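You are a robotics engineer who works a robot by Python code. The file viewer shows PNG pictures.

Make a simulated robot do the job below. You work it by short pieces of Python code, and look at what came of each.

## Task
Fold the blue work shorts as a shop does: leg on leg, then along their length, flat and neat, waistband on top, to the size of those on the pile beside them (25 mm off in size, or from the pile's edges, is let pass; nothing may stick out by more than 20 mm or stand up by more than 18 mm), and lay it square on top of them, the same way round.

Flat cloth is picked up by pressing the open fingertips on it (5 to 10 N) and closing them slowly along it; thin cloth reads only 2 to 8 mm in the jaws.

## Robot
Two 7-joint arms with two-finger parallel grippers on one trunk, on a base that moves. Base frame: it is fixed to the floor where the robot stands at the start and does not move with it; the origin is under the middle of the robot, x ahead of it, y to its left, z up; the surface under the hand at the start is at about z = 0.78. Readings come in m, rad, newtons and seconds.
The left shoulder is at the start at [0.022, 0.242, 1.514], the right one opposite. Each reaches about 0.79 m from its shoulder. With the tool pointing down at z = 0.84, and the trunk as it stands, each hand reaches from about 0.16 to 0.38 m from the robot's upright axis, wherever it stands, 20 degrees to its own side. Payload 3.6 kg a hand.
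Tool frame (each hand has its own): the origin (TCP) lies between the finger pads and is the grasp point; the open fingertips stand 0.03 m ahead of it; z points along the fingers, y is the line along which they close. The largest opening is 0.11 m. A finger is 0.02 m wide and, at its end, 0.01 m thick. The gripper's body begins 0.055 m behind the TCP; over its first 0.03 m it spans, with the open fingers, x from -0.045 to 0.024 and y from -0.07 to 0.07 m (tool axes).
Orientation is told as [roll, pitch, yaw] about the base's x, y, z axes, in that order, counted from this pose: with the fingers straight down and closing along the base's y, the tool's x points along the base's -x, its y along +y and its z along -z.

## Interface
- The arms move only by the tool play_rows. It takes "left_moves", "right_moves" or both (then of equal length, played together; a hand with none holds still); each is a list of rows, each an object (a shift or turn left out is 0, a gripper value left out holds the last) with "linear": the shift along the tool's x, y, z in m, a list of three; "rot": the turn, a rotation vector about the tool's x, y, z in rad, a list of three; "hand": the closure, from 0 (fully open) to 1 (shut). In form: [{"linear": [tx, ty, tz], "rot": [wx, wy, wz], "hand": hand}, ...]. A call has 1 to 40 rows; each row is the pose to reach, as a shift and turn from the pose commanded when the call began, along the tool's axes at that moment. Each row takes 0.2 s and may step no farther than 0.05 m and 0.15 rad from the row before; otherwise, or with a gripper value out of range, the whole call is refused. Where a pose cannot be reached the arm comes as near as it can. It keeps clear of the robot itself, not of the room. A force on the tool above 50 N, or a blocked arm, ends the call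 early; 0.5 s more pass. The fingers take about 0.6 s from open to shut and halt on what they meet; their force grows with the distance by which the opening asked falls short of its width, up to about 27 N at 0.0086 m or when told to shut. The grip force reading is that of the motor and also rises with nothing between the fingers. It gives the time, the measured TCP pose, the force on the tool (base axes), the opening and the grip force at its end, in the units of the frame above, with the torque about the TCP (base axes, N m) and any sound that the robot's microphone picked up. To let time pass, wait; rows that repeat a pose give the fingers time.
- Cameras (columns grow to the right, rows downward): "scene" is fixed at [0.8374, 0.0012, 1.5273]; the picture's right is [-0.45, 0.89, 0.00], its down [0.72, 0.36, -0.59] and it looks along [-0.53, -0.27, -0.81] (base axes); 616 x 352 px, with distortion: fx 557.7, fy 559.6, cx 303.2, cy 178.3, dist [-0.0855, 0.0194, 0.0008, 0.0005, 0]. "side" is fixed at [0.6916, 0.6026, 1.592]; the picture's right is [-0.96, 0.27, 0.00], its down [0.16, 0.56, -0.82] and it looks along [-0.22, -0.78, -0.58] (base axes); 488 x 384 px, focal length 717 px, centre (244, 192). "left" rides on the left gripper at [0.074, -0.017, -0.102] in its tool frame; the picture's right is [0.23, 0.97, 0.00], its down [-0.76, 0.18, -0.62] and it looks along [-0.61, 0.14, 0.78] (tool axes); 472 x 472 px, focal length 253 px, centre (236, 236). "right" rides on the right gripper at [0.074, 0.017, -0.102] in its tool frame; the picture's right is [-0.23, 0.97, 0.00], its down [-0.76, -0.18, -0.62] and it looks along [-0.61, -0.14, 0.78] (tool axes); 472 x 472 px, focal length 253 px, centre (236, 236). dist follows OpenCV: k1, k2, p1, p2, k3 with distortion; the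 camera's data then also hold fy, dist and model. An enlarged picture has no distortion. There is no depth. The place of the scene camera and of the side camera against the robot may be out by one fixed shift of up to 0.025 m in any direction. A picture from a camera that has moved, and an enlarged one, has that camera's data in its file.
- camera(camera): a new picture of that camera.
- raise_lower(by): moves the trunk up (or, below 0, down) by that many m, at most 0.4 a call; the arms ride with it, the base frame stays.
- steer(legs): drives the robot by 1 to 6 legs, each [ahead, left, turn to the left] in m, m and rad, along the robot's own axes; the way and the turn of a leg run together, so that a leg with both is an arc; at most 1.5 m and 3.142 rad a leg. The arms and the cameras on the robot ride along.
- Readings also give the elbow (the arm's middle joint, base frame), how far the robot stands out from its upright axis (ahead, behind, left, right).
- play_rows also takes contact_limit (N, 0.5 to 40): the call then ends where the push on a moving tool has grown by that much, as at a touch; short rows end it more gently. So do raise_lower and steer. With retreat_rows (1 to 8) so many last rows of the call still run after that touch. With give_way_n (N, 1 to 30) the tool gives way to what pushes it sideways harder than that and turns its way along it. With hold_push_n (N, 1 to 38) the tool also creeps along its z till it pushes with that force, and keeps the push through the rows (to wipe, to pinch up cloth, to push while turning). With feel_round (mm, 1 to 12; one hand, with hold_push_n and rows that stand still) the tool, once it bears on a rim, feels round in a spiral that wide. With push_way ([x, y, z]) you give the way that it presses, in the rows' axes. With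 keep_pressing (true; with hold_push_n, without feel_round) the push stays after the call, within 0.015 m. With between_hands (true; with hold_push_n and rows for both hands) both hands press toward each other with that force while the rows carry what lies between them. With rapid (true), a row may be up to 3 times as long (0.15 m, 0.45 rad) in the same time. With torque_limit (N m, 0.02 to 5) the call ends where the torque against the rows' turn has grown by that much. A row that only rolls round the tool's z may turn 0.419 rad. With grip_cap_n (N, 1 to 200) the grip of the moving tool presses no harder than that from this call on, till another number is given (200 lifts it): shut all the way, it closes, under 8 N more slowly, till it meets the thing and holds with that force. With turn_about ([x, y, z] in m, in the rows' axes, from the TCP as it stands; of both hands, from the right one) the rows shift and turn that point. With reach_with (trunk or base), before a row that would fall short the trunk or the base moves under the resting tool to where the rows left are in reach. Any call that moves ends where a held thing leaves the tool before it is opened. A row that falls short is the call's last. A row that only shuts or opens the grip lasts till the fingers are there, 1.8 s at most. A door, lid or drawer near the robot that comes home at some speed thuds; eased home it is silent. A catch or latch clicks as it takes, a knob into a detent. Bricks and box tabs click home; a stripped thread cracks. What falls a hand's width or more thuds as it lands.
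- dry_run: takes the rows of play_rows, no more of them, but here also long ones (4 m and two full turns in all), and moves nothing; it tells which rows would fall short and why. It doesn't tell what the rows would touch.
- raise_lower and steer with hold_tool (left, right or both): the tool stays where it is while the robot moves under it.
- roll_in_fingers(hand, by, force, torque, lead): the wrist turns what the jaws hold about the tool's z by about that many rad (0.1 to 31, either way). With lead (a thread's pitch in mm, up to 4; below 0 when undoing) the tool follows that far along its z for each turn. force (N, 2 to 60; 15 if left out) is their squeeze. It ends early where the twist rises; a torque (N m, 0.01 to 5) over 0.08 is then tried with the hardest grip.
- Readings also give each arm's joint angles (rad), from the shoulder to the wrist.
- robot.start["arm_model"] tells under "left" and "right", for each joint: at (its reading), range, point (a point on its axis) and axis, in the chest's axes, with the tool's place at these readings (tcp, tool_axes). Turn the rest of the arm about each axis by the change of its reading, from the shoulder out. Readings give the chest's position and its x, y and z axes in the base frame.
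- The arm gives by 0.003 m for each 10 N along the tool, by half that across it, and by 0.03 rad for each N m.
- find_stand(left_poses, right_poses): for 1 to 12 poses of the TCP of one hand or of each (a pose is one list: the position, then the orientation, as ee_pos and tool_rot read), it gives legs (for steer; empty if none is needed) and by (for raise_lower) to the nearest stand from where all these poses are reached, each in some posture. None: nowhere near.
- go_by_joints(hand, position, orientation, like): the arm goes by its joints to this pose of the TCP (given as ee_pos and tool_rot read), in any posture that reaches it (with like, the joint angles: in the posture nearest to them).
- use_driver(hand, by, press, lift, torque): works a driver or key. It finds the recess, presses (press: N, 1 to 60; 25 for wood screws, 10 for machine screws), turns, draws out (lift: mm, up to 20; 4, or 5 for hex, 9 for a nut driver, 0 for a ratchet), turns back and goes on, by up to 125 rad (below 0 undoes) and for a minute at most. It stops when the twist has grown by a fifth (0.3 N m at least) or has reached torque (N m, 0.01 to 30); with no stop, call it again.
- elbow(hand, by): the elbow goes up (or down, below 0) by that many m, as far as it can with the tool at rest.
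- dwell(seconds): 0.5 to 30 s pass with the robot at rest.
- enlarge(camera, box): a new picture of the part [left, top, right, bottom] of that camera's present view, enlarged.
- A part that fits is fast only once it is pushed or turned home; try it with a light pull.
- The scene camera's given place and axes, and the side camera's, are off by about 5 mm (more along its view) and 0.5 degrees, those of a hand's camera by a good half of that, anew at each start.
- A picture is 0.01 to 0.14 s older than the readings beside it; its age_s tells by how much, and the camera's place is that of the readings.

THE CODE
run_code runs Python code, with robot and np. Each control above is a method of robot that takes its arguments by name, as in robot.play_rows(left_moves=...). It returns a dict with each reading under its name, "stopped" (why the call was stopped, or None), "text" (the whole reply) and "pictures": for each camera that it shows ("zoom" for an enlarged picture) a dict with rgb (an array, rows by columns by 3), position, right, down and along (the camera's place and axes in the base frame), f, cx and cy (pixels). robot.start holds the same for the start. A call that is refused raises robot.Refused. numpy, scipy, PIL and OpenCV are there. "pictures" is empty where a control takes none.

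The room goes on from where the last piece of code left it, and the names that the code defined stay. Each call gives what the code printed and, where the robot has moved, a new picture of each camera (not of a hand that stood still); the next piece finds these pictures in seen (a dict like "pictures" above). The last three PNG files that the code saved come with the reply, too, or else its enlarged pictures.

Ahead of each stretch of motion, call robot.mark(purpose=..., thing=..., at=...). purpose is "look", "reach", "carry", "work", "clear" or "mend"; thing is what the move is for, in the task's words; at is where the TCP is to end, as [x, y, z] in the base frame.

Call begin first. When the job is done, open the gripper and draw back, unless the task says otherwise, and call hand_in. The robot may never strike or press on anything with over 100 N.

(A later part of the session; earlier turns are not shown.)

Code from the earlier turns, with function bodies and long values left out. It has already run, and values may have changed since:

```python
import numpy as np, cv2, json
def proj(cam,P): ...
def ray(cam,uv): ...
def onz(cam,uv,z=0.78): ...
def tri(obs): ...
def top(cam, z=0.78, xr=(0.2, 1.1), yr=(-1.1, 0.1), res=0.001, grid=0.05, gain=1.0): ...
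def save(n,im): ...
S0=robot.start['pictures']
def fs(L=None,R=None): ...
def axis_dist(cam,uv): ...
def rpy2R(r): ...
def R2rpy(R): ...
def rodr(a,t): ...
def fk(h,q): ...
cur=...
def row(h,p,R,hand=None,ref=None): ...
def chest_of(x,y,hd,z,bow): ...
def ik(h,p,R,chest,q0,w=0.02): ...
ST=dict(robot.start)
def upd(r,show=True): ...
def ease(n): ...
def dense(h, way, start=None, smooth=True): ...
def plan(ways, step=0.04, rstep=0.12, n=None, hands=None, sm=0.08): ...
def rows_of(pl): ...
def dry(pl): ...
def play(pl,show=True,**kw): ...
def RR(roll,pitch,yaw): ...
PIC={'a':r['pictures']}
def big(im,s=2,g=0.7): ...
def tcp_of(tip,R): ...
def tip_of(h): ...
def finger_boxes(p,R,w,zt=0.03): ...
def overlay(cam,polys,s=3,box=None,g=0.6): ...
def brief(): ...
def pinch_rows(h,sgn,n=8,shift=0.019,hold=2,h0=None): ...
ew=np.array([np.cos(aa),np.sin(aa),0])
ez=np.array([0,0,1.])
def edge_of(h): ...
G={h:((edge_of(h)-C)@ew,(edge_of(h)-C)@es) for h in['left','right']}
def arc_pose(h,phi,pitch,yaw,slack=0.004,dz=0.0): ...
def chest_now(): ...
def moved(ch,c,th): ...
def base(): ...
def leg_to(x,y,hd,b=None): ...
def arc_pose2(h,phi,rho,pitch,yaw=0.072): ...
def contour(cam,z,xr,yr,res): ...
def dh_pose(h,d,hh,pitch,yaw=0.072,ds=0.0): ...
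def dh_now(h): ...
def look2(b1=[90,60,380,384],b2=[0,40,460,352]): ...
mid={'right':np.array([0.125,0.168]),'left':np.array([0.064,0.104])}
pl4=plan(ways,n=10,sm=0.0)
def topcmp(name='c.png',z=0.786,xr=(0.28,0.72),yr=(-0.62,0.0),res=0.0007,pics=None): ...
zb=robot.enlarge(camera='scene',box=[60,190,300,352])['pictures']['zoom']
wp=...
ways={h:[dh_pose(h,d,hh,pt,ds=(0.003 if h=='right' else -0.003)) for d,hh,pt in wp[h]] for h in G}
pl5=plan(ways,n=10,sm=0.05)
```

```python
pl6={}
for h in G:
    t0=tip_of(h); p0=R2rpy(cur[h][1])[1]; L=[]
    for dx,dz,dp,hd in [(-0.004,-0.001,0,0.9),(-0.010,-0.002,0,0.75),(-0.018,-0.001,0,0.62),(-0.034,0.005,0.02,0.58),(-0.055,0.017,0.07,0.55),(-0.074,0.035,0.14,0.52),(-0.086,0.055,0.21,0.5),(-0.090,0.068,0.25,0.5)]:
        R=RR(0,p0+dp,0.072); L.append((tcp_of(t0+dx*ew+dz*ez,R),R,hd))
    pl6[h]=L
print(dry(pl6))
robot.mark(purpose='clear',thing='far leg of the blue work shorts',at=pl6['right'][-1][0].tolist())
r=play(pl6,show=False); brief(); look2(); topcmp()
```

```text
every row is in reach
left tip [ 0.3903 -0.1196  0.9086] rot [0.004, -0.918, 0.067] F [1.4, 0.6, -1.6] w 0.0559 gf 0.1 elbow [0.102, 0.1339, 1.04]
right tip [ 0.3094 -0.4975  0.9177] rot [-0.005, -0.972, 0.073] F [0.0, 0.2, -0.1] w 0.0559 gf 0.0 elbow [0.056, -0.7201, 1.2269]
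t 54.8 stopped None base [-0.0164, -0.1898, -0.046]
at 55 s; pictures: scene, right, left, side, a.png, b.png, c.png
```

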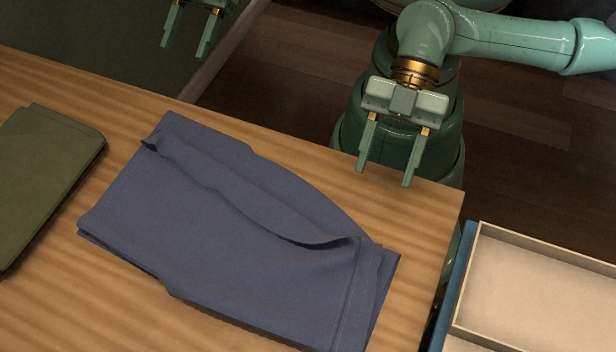

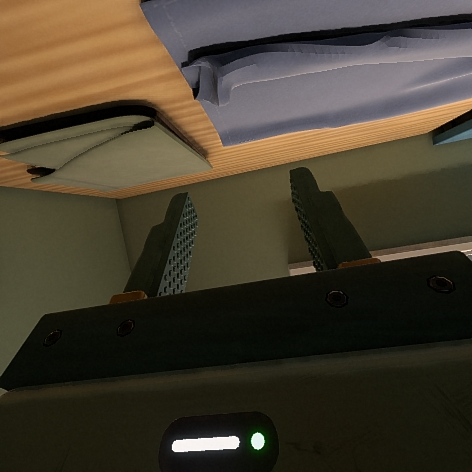

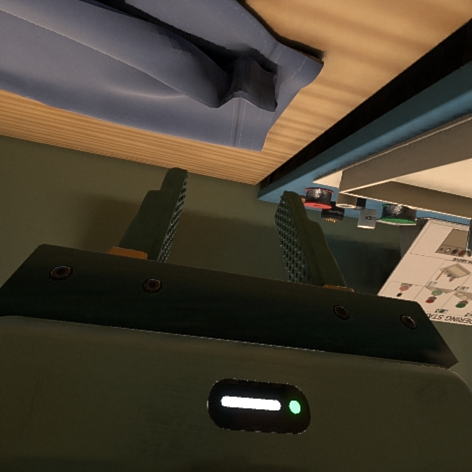

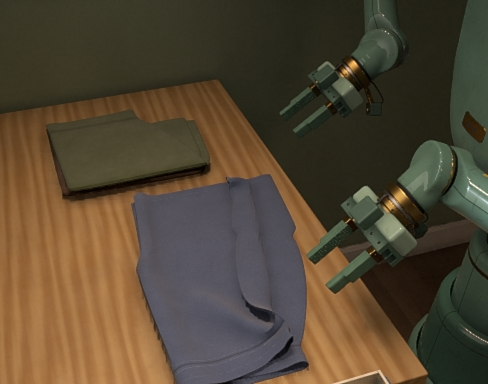

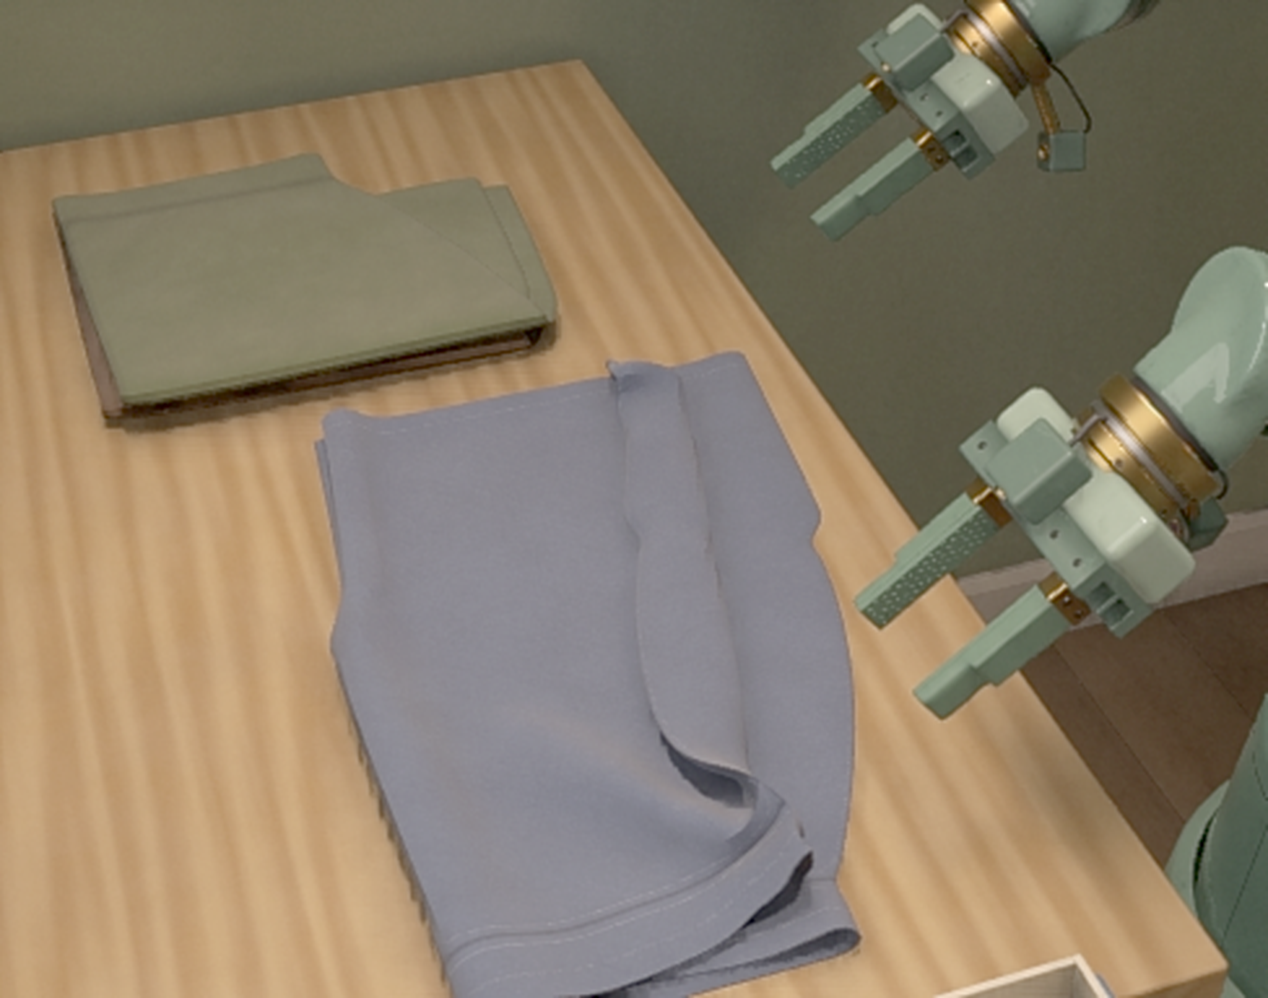

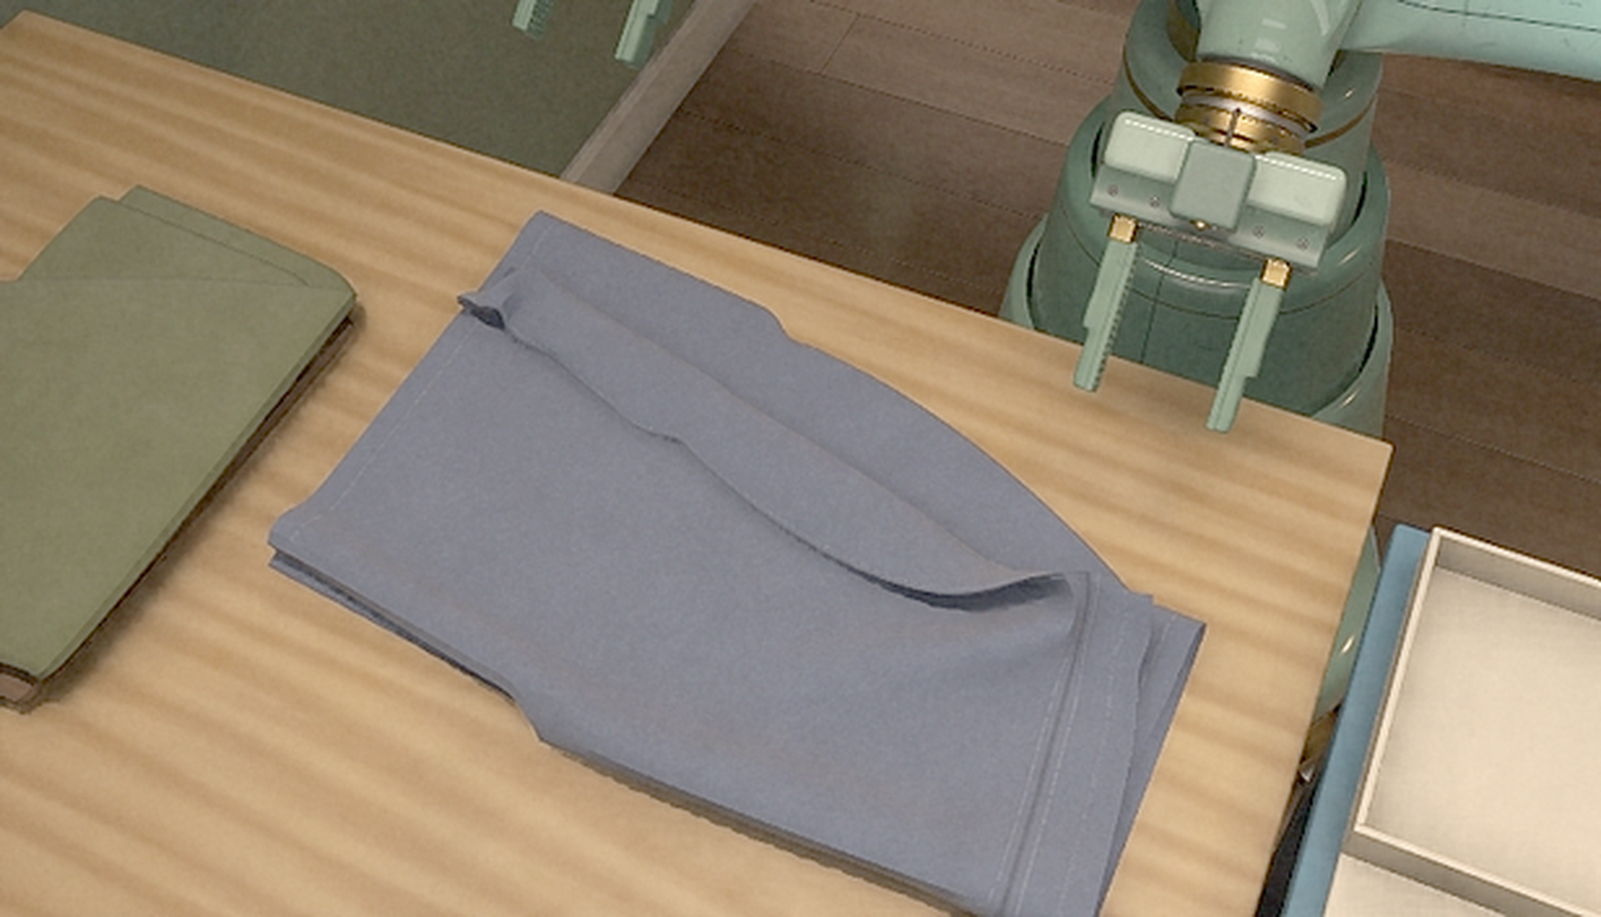

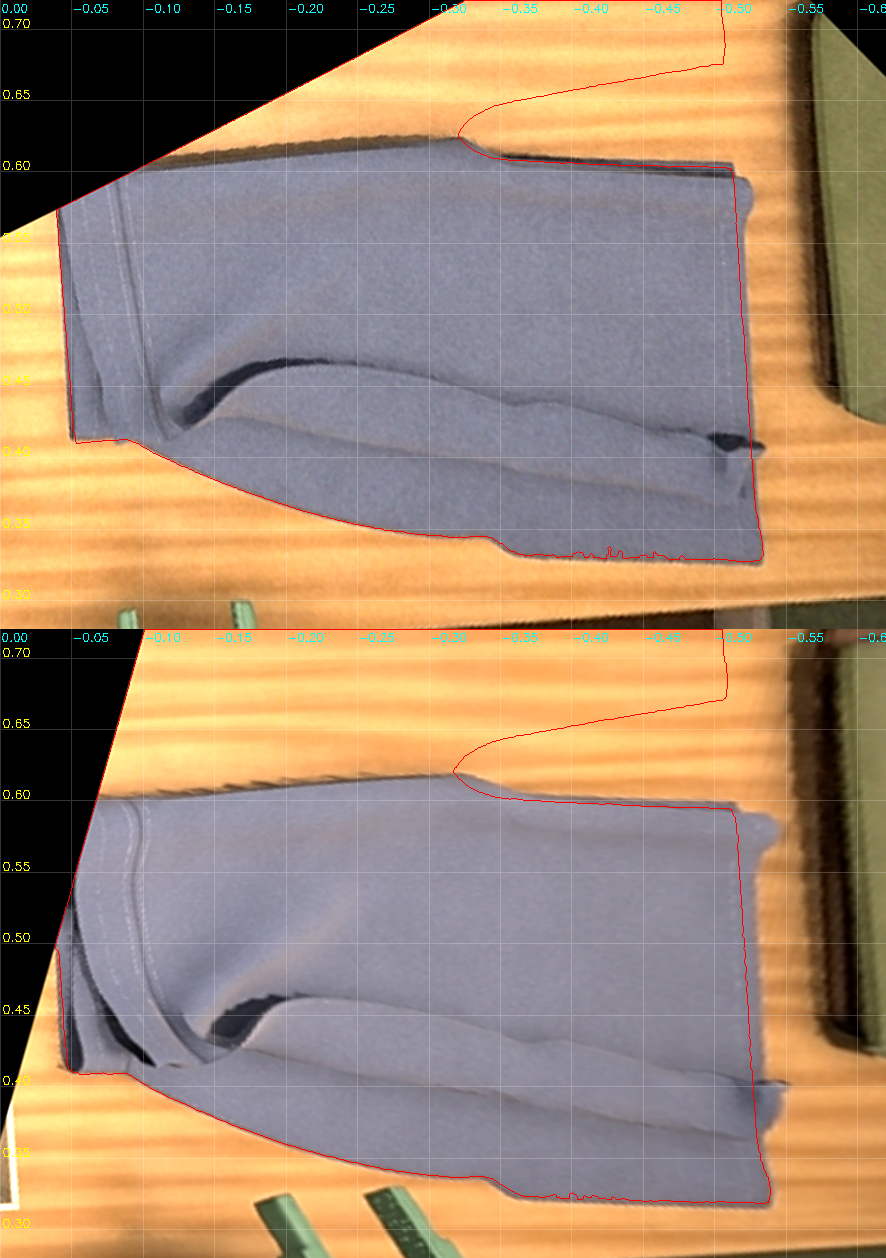

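```python
PIC['f']=dict(seen)
Rs=RR(0,0,-0.13)
sL=np.array([0.505,-0.228,0.99]); sR=np.array([0.478,-0.443,0.99])
pl=plan({'left':[(tcp_of(sL,Rs),Rs)],'right':[(tcp_of(sR,Rs),Rs)]},hands={'left':0.0,'right':0.0})
print(len(pl['left']),dry(pl))
robot.mark(purpose='mend',thing='turned-over edge of the top leg of the blue work shorts',at=[0.478,-0.443,0.82])
r=play(pl,show=False); brief(); PIC['g']=r['pictures']
r=upd(robot.raise_lower(by=-0.165),show=False); brief(); print(ST['chest position'])
```

```text
10 every row is in reach
left tip [ 0.506  -0.2284  0.9899] rot [0.0, 0.002, -0.127] F [-0.2, 0.5, -0.6] w 0.1099 gf 0.1 elbow [0.2771, -0.0559, 1.1678]
right tip [ 0.4787 -0.4425  0.9909] rot [0.004, -0.002, -0.129] F [-0.1, 0.3, -0.2] w 0.1099 gf 0.1 elbow [0.2552, -0.619, 1.271]
t 57.3 stopped None base [-0.0164, -0.1898, -0.046]
left tip [ 0.5057 -0.2283  0.826 ] rot [0.002, -0.004, -0.126] F [-0.2, 0.1, -0.4] w 0.1099 gf 0.0 elbow [0.3071, -0.03, 0.9721]
right tip [ 0.4781 -0.4427  0.8268] rot [0.004, 0.0, -0.127] F [0.5, 0.1, -0.5] w 0.1099 gf 0.0 elbow [0.273, -0.6431, 1.0938]
t 59.9 stopped None base [-0.0165, -0.1898, -0.046]
[0.0465, -0.1891, 1.1716]
at 60 s; pictures: scene, right, left, side
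```

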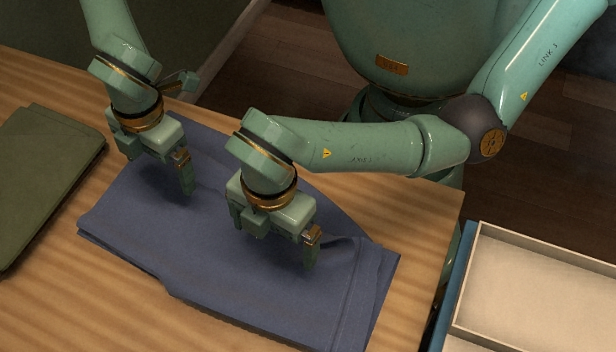

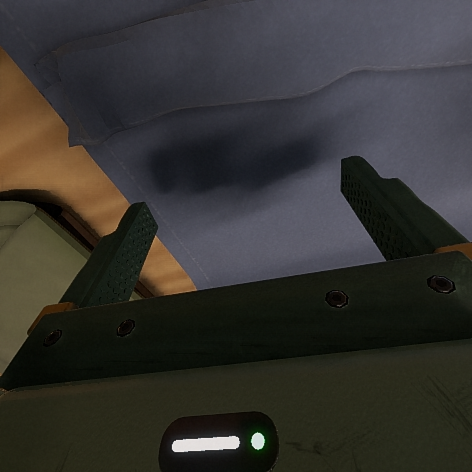

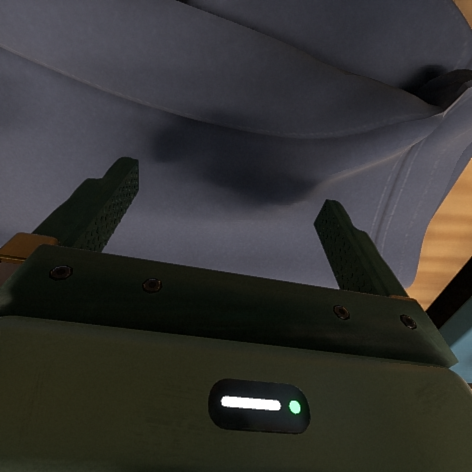

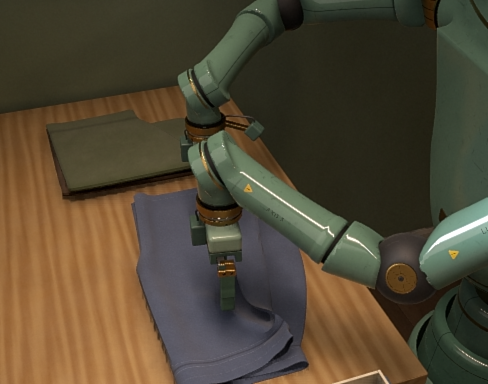

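```python
PIC['h']=dict(seen)
for h in['right','left']:
    p,R=cur[h]; w=ST[h+'_gripper_width']
    pol=[(b,(0,255,0)) for b in finger_boxes(p,R,w)]
    dz=tip_of(h)[2]-0.789
    pol+=[(b,(255,0,0)) for b in finger_boxes(p-[0,0,dz],R,w)]
    save(h+'.png',overlay(seen[h],pol,s=3,box=[0,0,472,300],g=0.5))
ims=[top(PIC['g'][h],z=0.795,xr=(0.28,0.66),yr=(-0.62,0.0),res=0.0007,gain=1.7) for h in['left','right']]
save('c.png',np.vstack(ims))
```

```text
Traceback (most recent call last):
  File "code36", line 9, in <module>
    ims=[top(PIC['g'][h],z=0.795,xr=(0.28,0.66),yr=(-0.62,0.0),res=0.0007,gain=1.7) for h in['left','right']]
             ~~~~~~~~^^^
KeyError: 'left'
at 60 s; pictures: right.png, left.png
```

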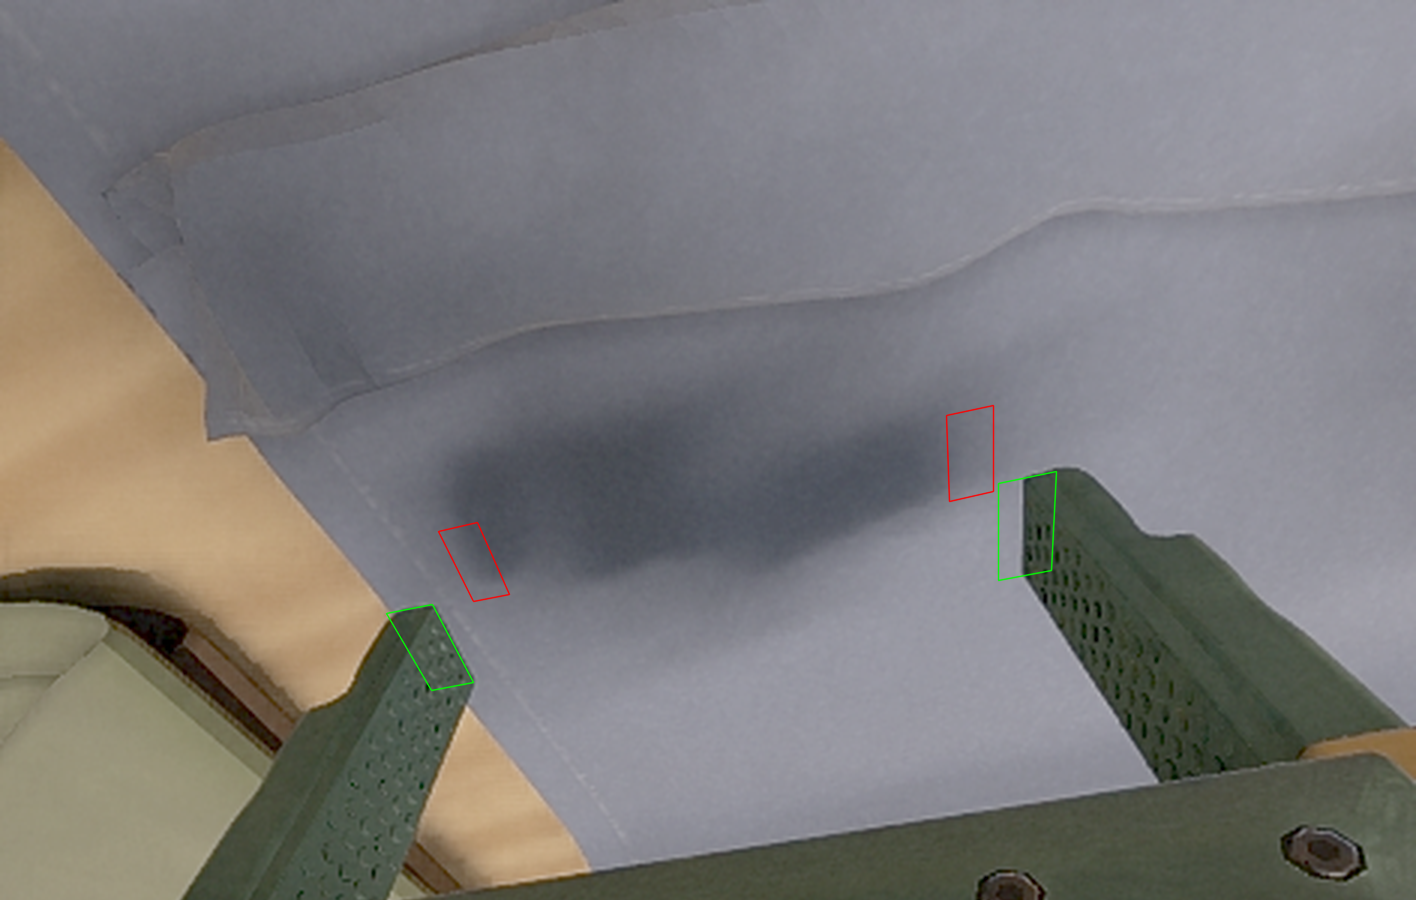

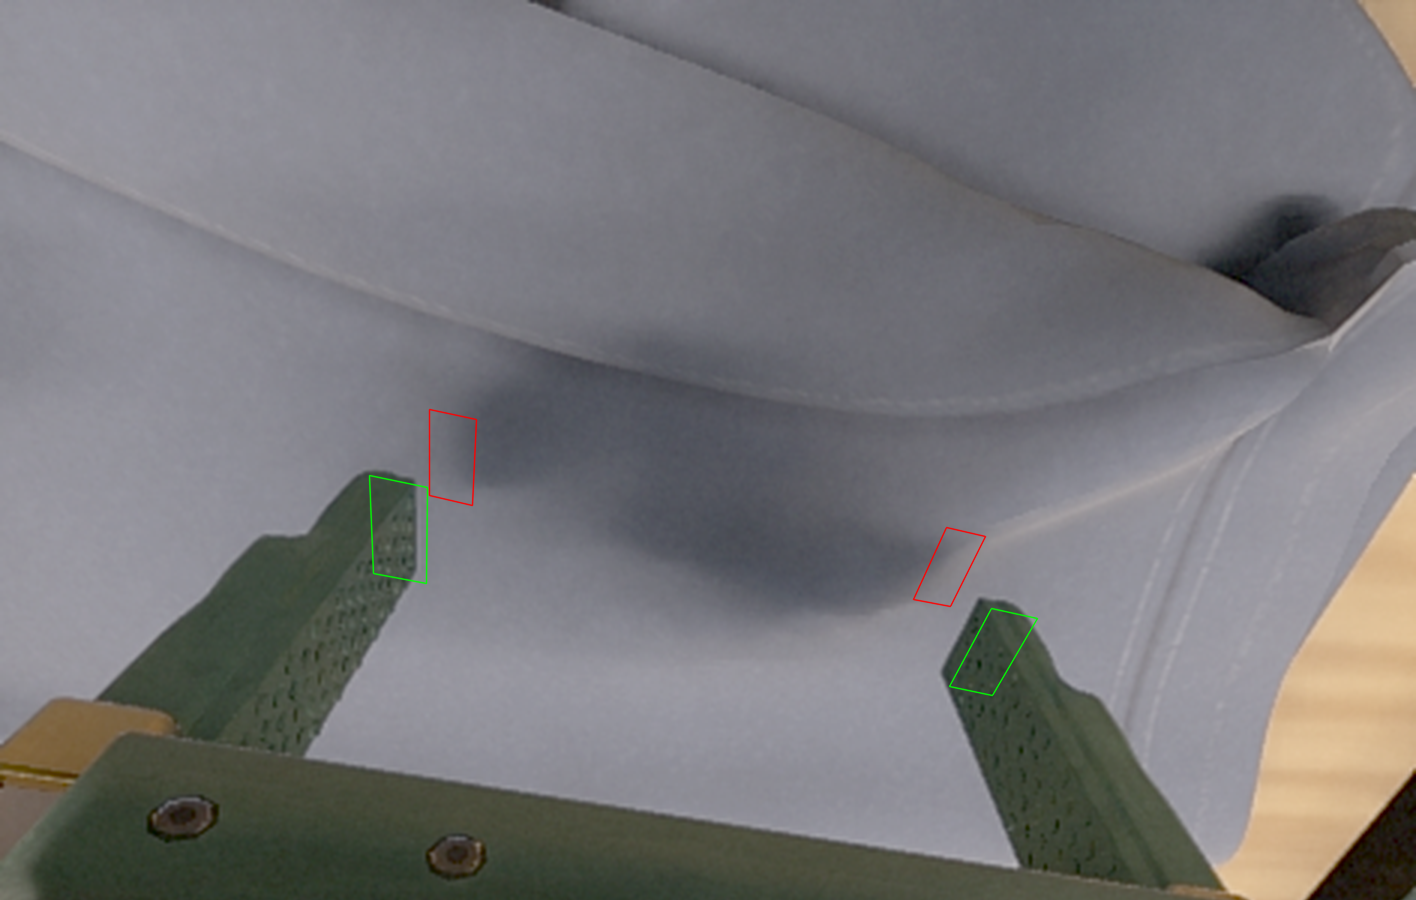

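```python
pl=plan({'left':[(tcp_of([0.498,-0.228,0.793],Rs),Rs)],'right':[(tcp_of([0.466,-0.441,0.793],Rs),Rs)]},n=4)
r=play(pl,show=False); brief()
r=upd(robot.play_rows(left_moves=[{}]*4,right_moves=[{}]*4,hold_push_n=2.5),show=False); brief()
print(ST['left_wrist_torque'],ST['right_wrist_torque'])
```

```text
left tip [ 0.4986 -0.2276  0.792 ] rot [0.0, 0.005, -0.133] F [0.2, 0.1, 0.2] w 0.1099 gf 0.0 elbow [0.299, -0.025, 0.96]
right tip [ 0.4658 -0.4415  0.7917] rot [0.004, 0.002, -0.127] F [0.2, 0.1, 0.2] w 0.1099 gf 0.1 elbow [0.267, -0.6429, 1.076]
t 61.1 stopped None base [-0.0164, -0.1898, -0.046]
left tip [ 0.4986 -0.2276  0.7891] rot [0.0, 0.007, -0.133] F [-0.1, 0.0, 1.1] w 0.1099 gf 0.0 elbow [0.299, -0.025, 0.96]
right tip [ 0.466  -0.4416  0.7886] rot [0.004, 0.002, -0.127] F [0.3, 0.1, 0.4] w 0.1099 gf 0.0 elbow [0.267, -0.6421, 1.0751]
t 62.4 stopped None base [-0.0164, -0.1898, -0.046]
[0.01, -0.01, 0.0] [-0.02, 0.04, 0.01]
at 62 s; pictures: scene, right, left, side
```

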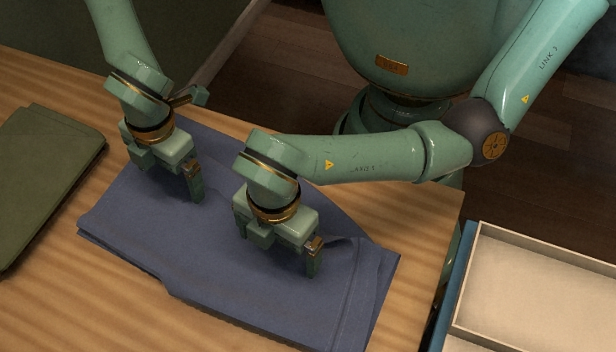

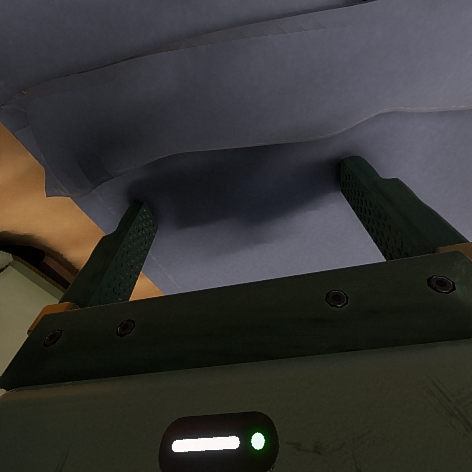

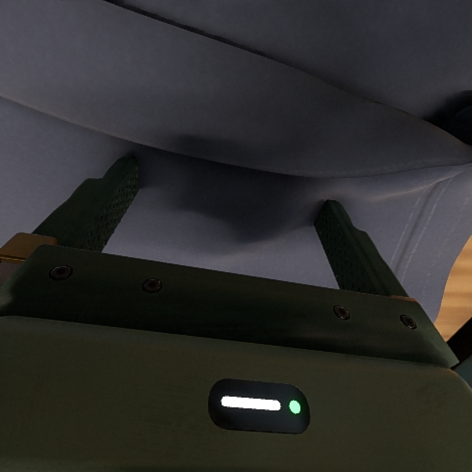

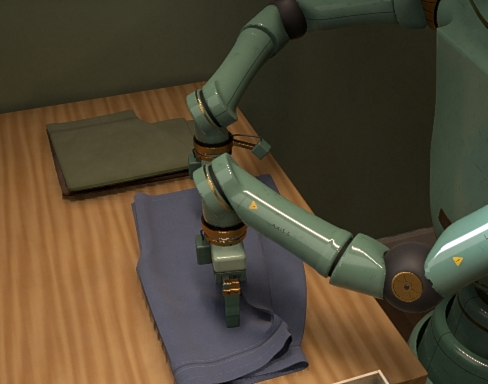

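```python
sw=np.array([-1,0.07,0])
tl=tip_of('left').copy(); tr=tip_of('right').copy(); tl[2]=0.7905; tr[2]=0.7898
pl=plan({'left':[(tcp_of(tl+0.005*sw,Rs),Rs),(tcp_of(tl+0.08*sw,Rs),Rs)],'right':[(tcp_of(tr+0.005*sw,Rs),Rs),(tcp_of(tr+0.085*sw,Rs),Rs)]},n=8,sm=0)
print(dry(pl))
r=play(pl,show=False); brief(); look2()
```

```text
every row is in reach
left tip [ 0.4188 -0.2221  0.7902] rot [0.0, -0.002, -0.126] F [0.9, 0.0, 0.8] w 0.1099 gf 0.0 elbow [0.268, 0.0091, 0.9229]
right tip [ 0.3808 -0.4355  0.7893] rot [-0.002, -0.005, -0.136] F [0.7, 0.1, 0.1] w 0.1099 gf 0.1 elbow [0.231, -0.6739, 1.0779]
t 64.4 stopped None base [-0.0164, -0.1898, -0.046]
at 65 s; pictures: scene, right, left, side, a.png, b.png
```

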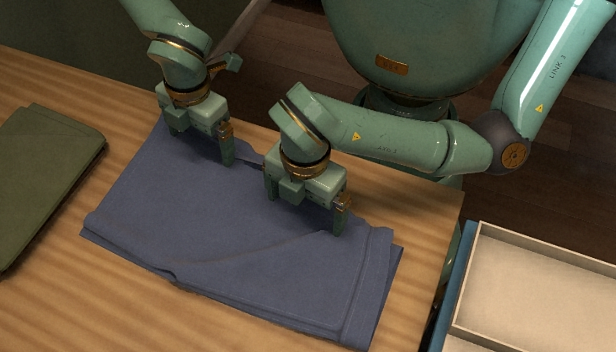

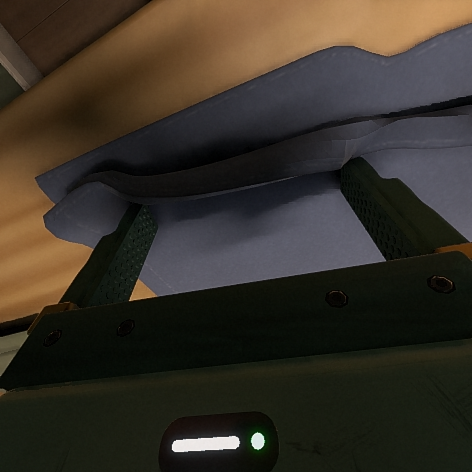

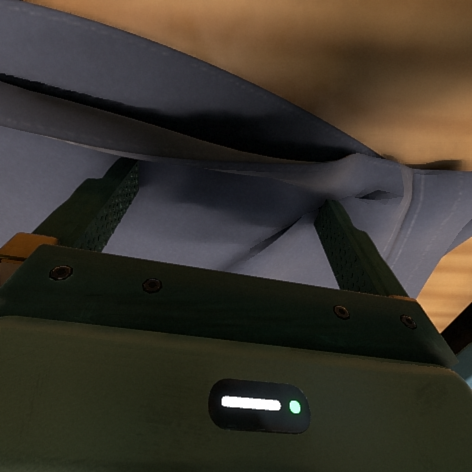

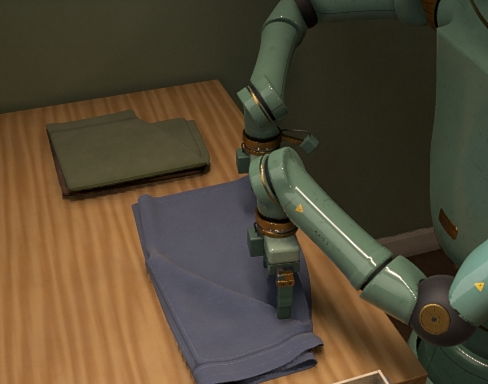

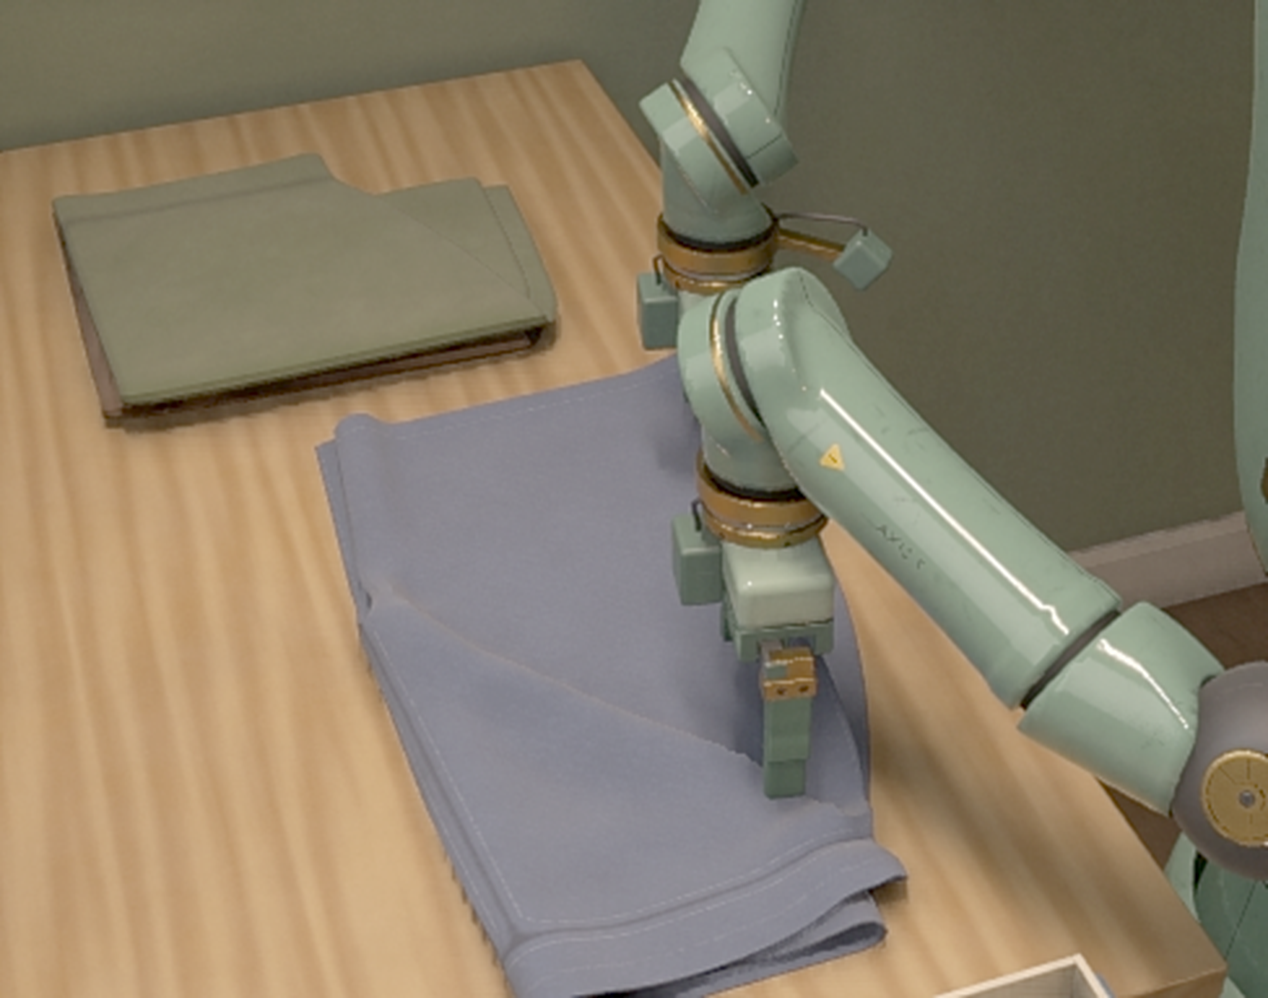

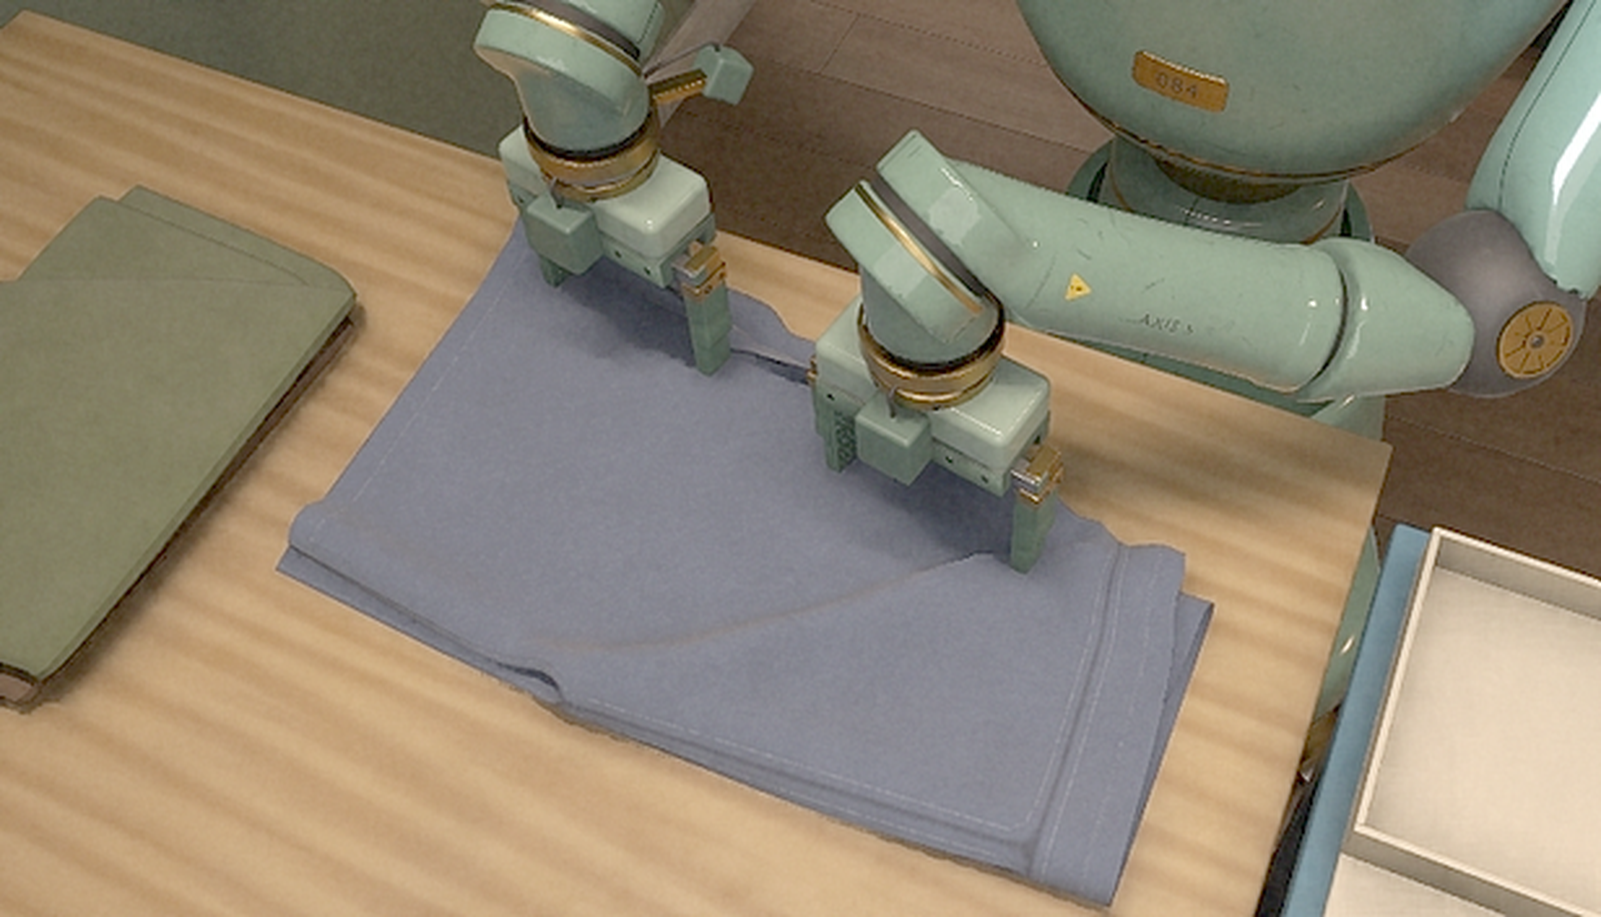

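```python
topcmp()
for h in['right','left']:
    z=robot.enlarge(camera=h,box=[0,0,472,300])['pictures']['zoom']; save(h+'.png',big(z['rgb'],2.8,0.5))
```

```text
at 65 s; pictures: c.png, right.png, left.png
```

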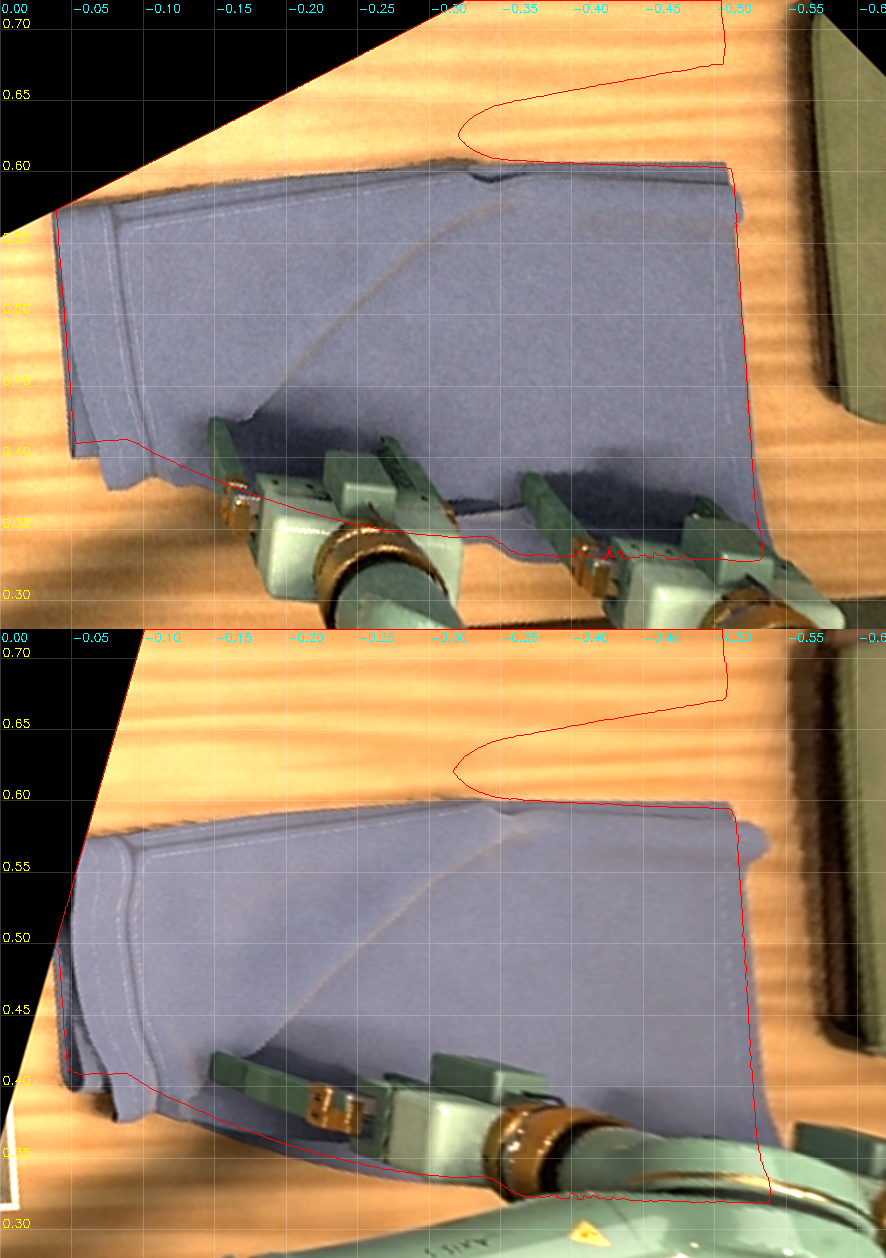

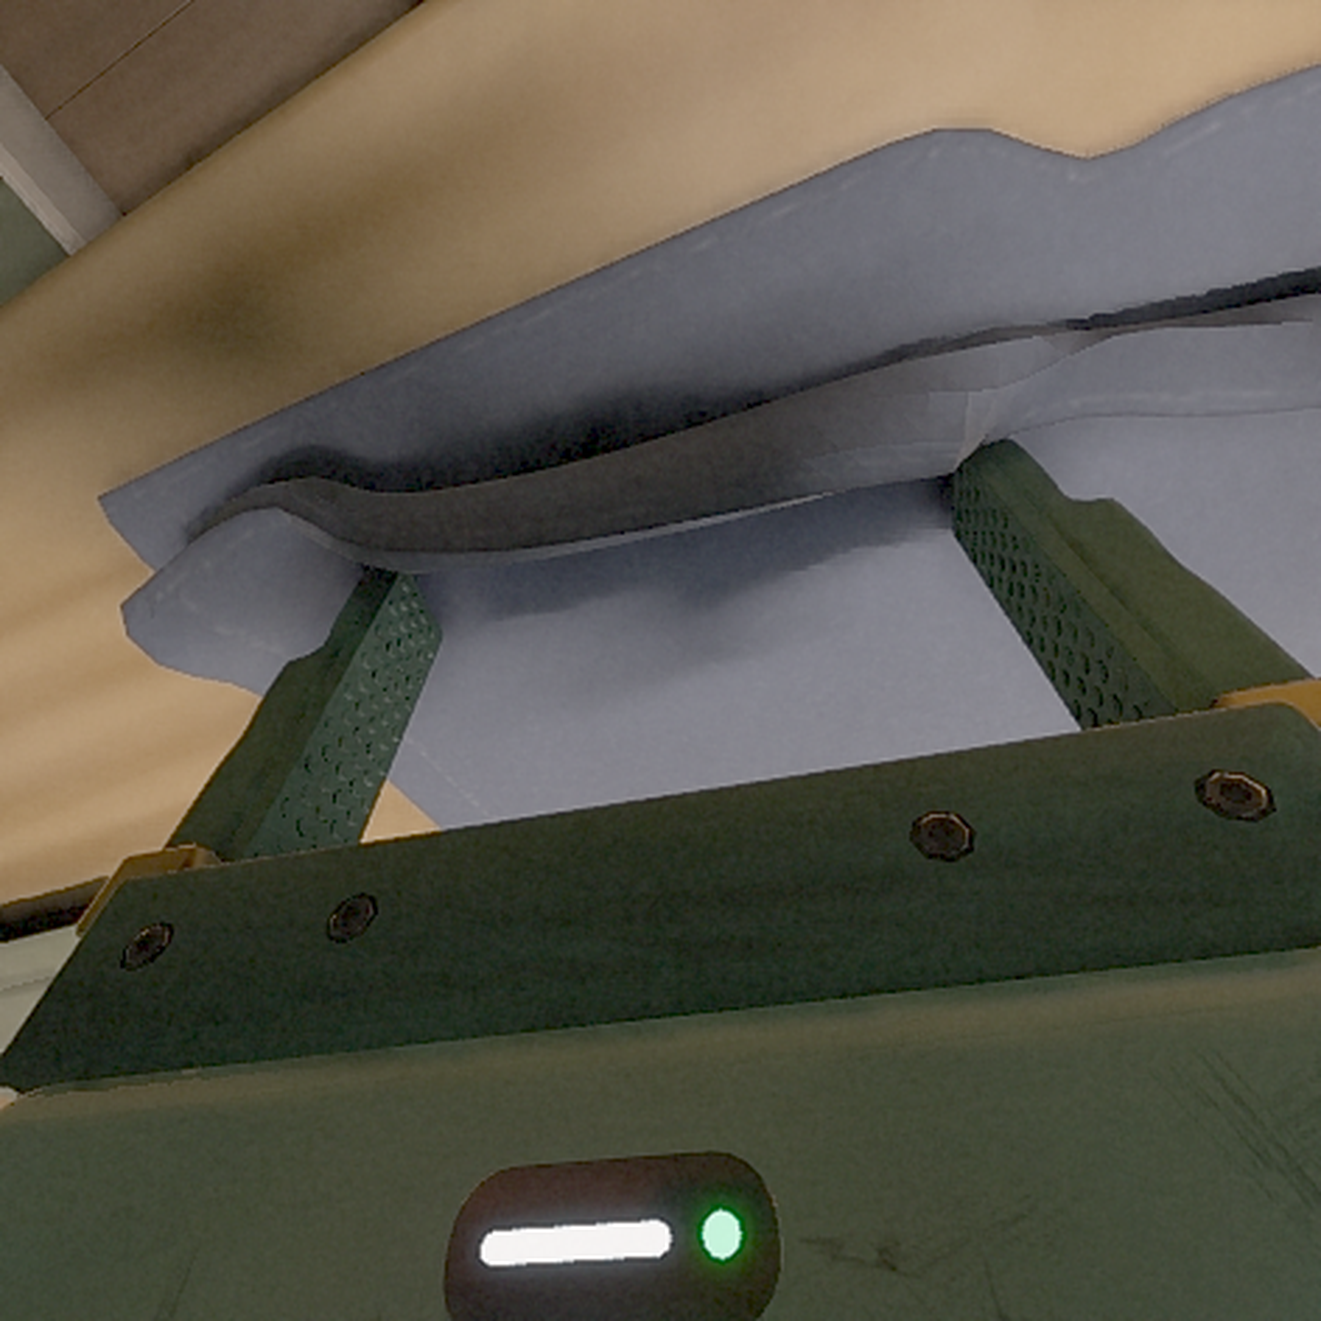

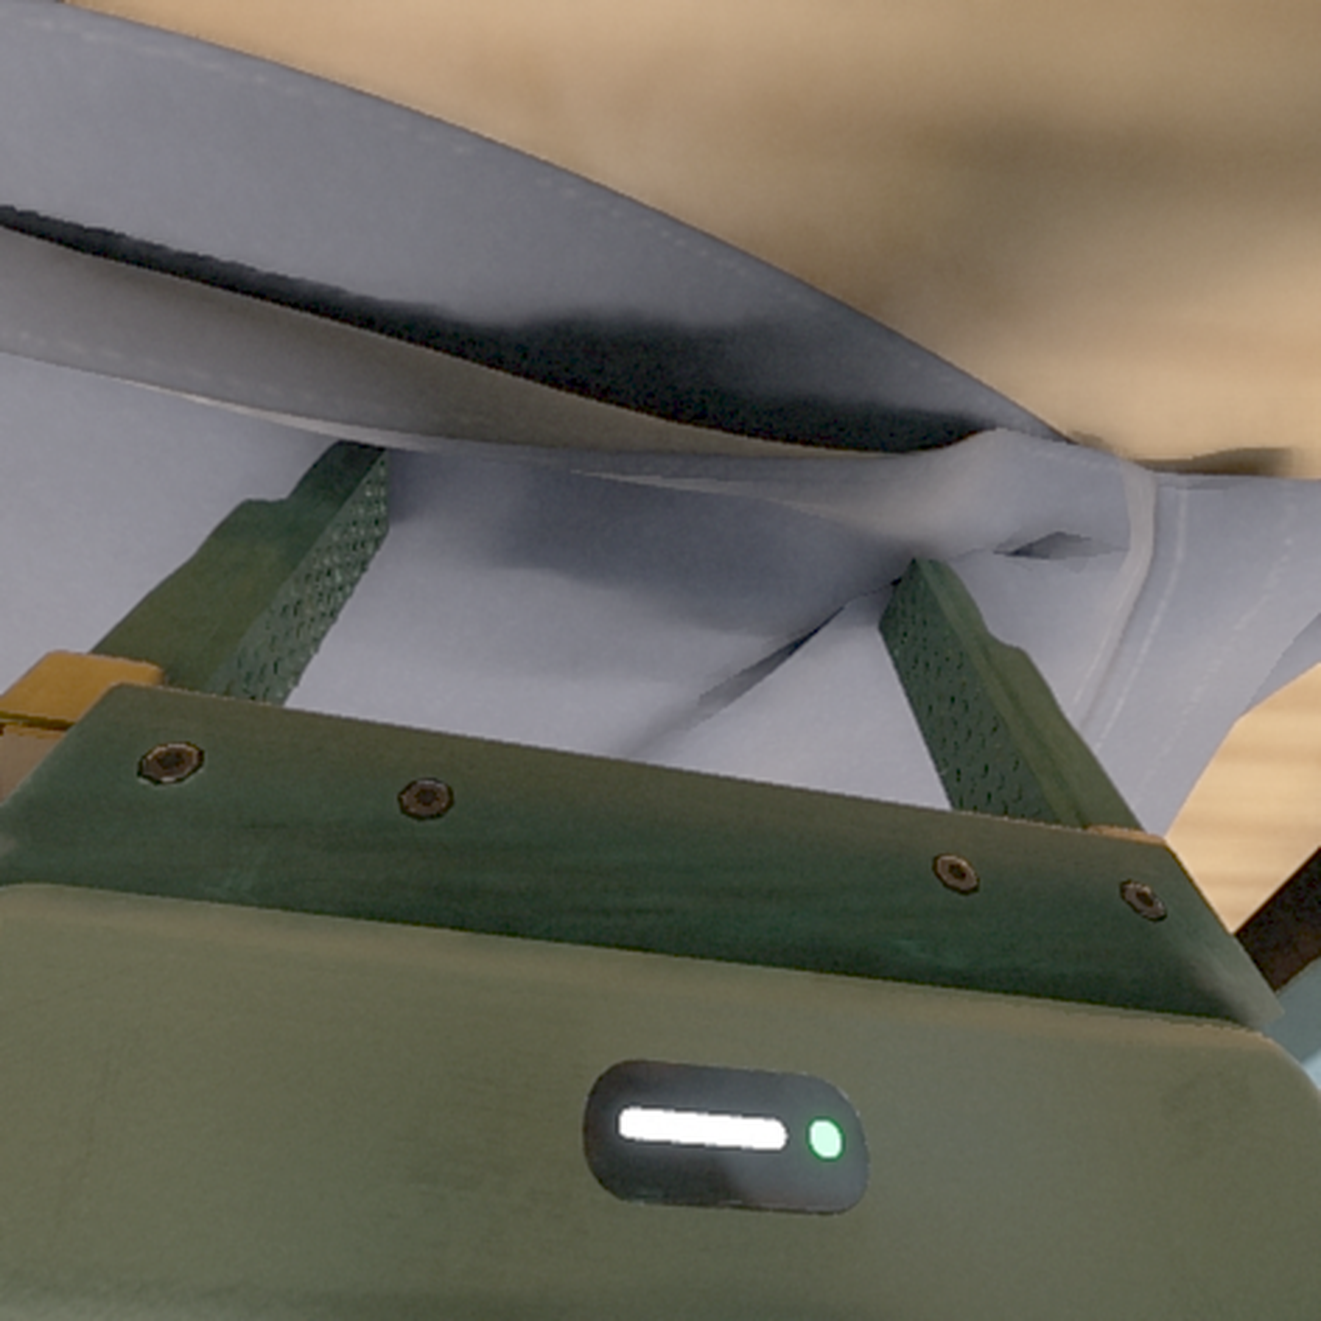

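```python
tl=tip_of('left').copy(); tr=tip_of('right').copy()
L=[(0.002,0.796),(0.008,0.799),(0.018,0.799),(0.030,0.799),(0.043,0.799),(0.055,0.801),(0.064,0.812),(0.066,0.835)]
Rr=[(0.003,0.7915),(0.010,0.792),(0.020,0.792),(0.031,0.793),(0.043,0.794),(0.055,0.797),(0.063,0.810),(0.065,0.835)]
def mk(t0,L): return [(tcp_of([*(t0+d*sw)[:2],z],Rs),Rs,None) for d,z in L]
pl={'left':mk(tl,L),'right':mk(tr,Rr)}; print(dry(pl))
r=play(pl,show=False); brief(); look2(); topcmp()
```

```text
every row is in reach
left tip [ 0.3519 -0.2171  0.8337] rot [0.0, 0.0, -0.138] F [-0.1, 0.2, -0.1] w 0.1099 gf 0.1 elbow [0.3279, 0.0618, 0.9788]
right tip [ 0.3157 -0.4309  0.8348] rot [-0.007, 0.002, -0.129] F [-0.2, 0.0, 0.0] w 0.1099 gf 0.2 elbow [0.21, -0.6949, 1.1001]
t 66.6 stopped None base [-0.0164, -0.1898, -0.046]
at 67 s; pictures: scene, right, left, side, a.png, b.png, c.png
```

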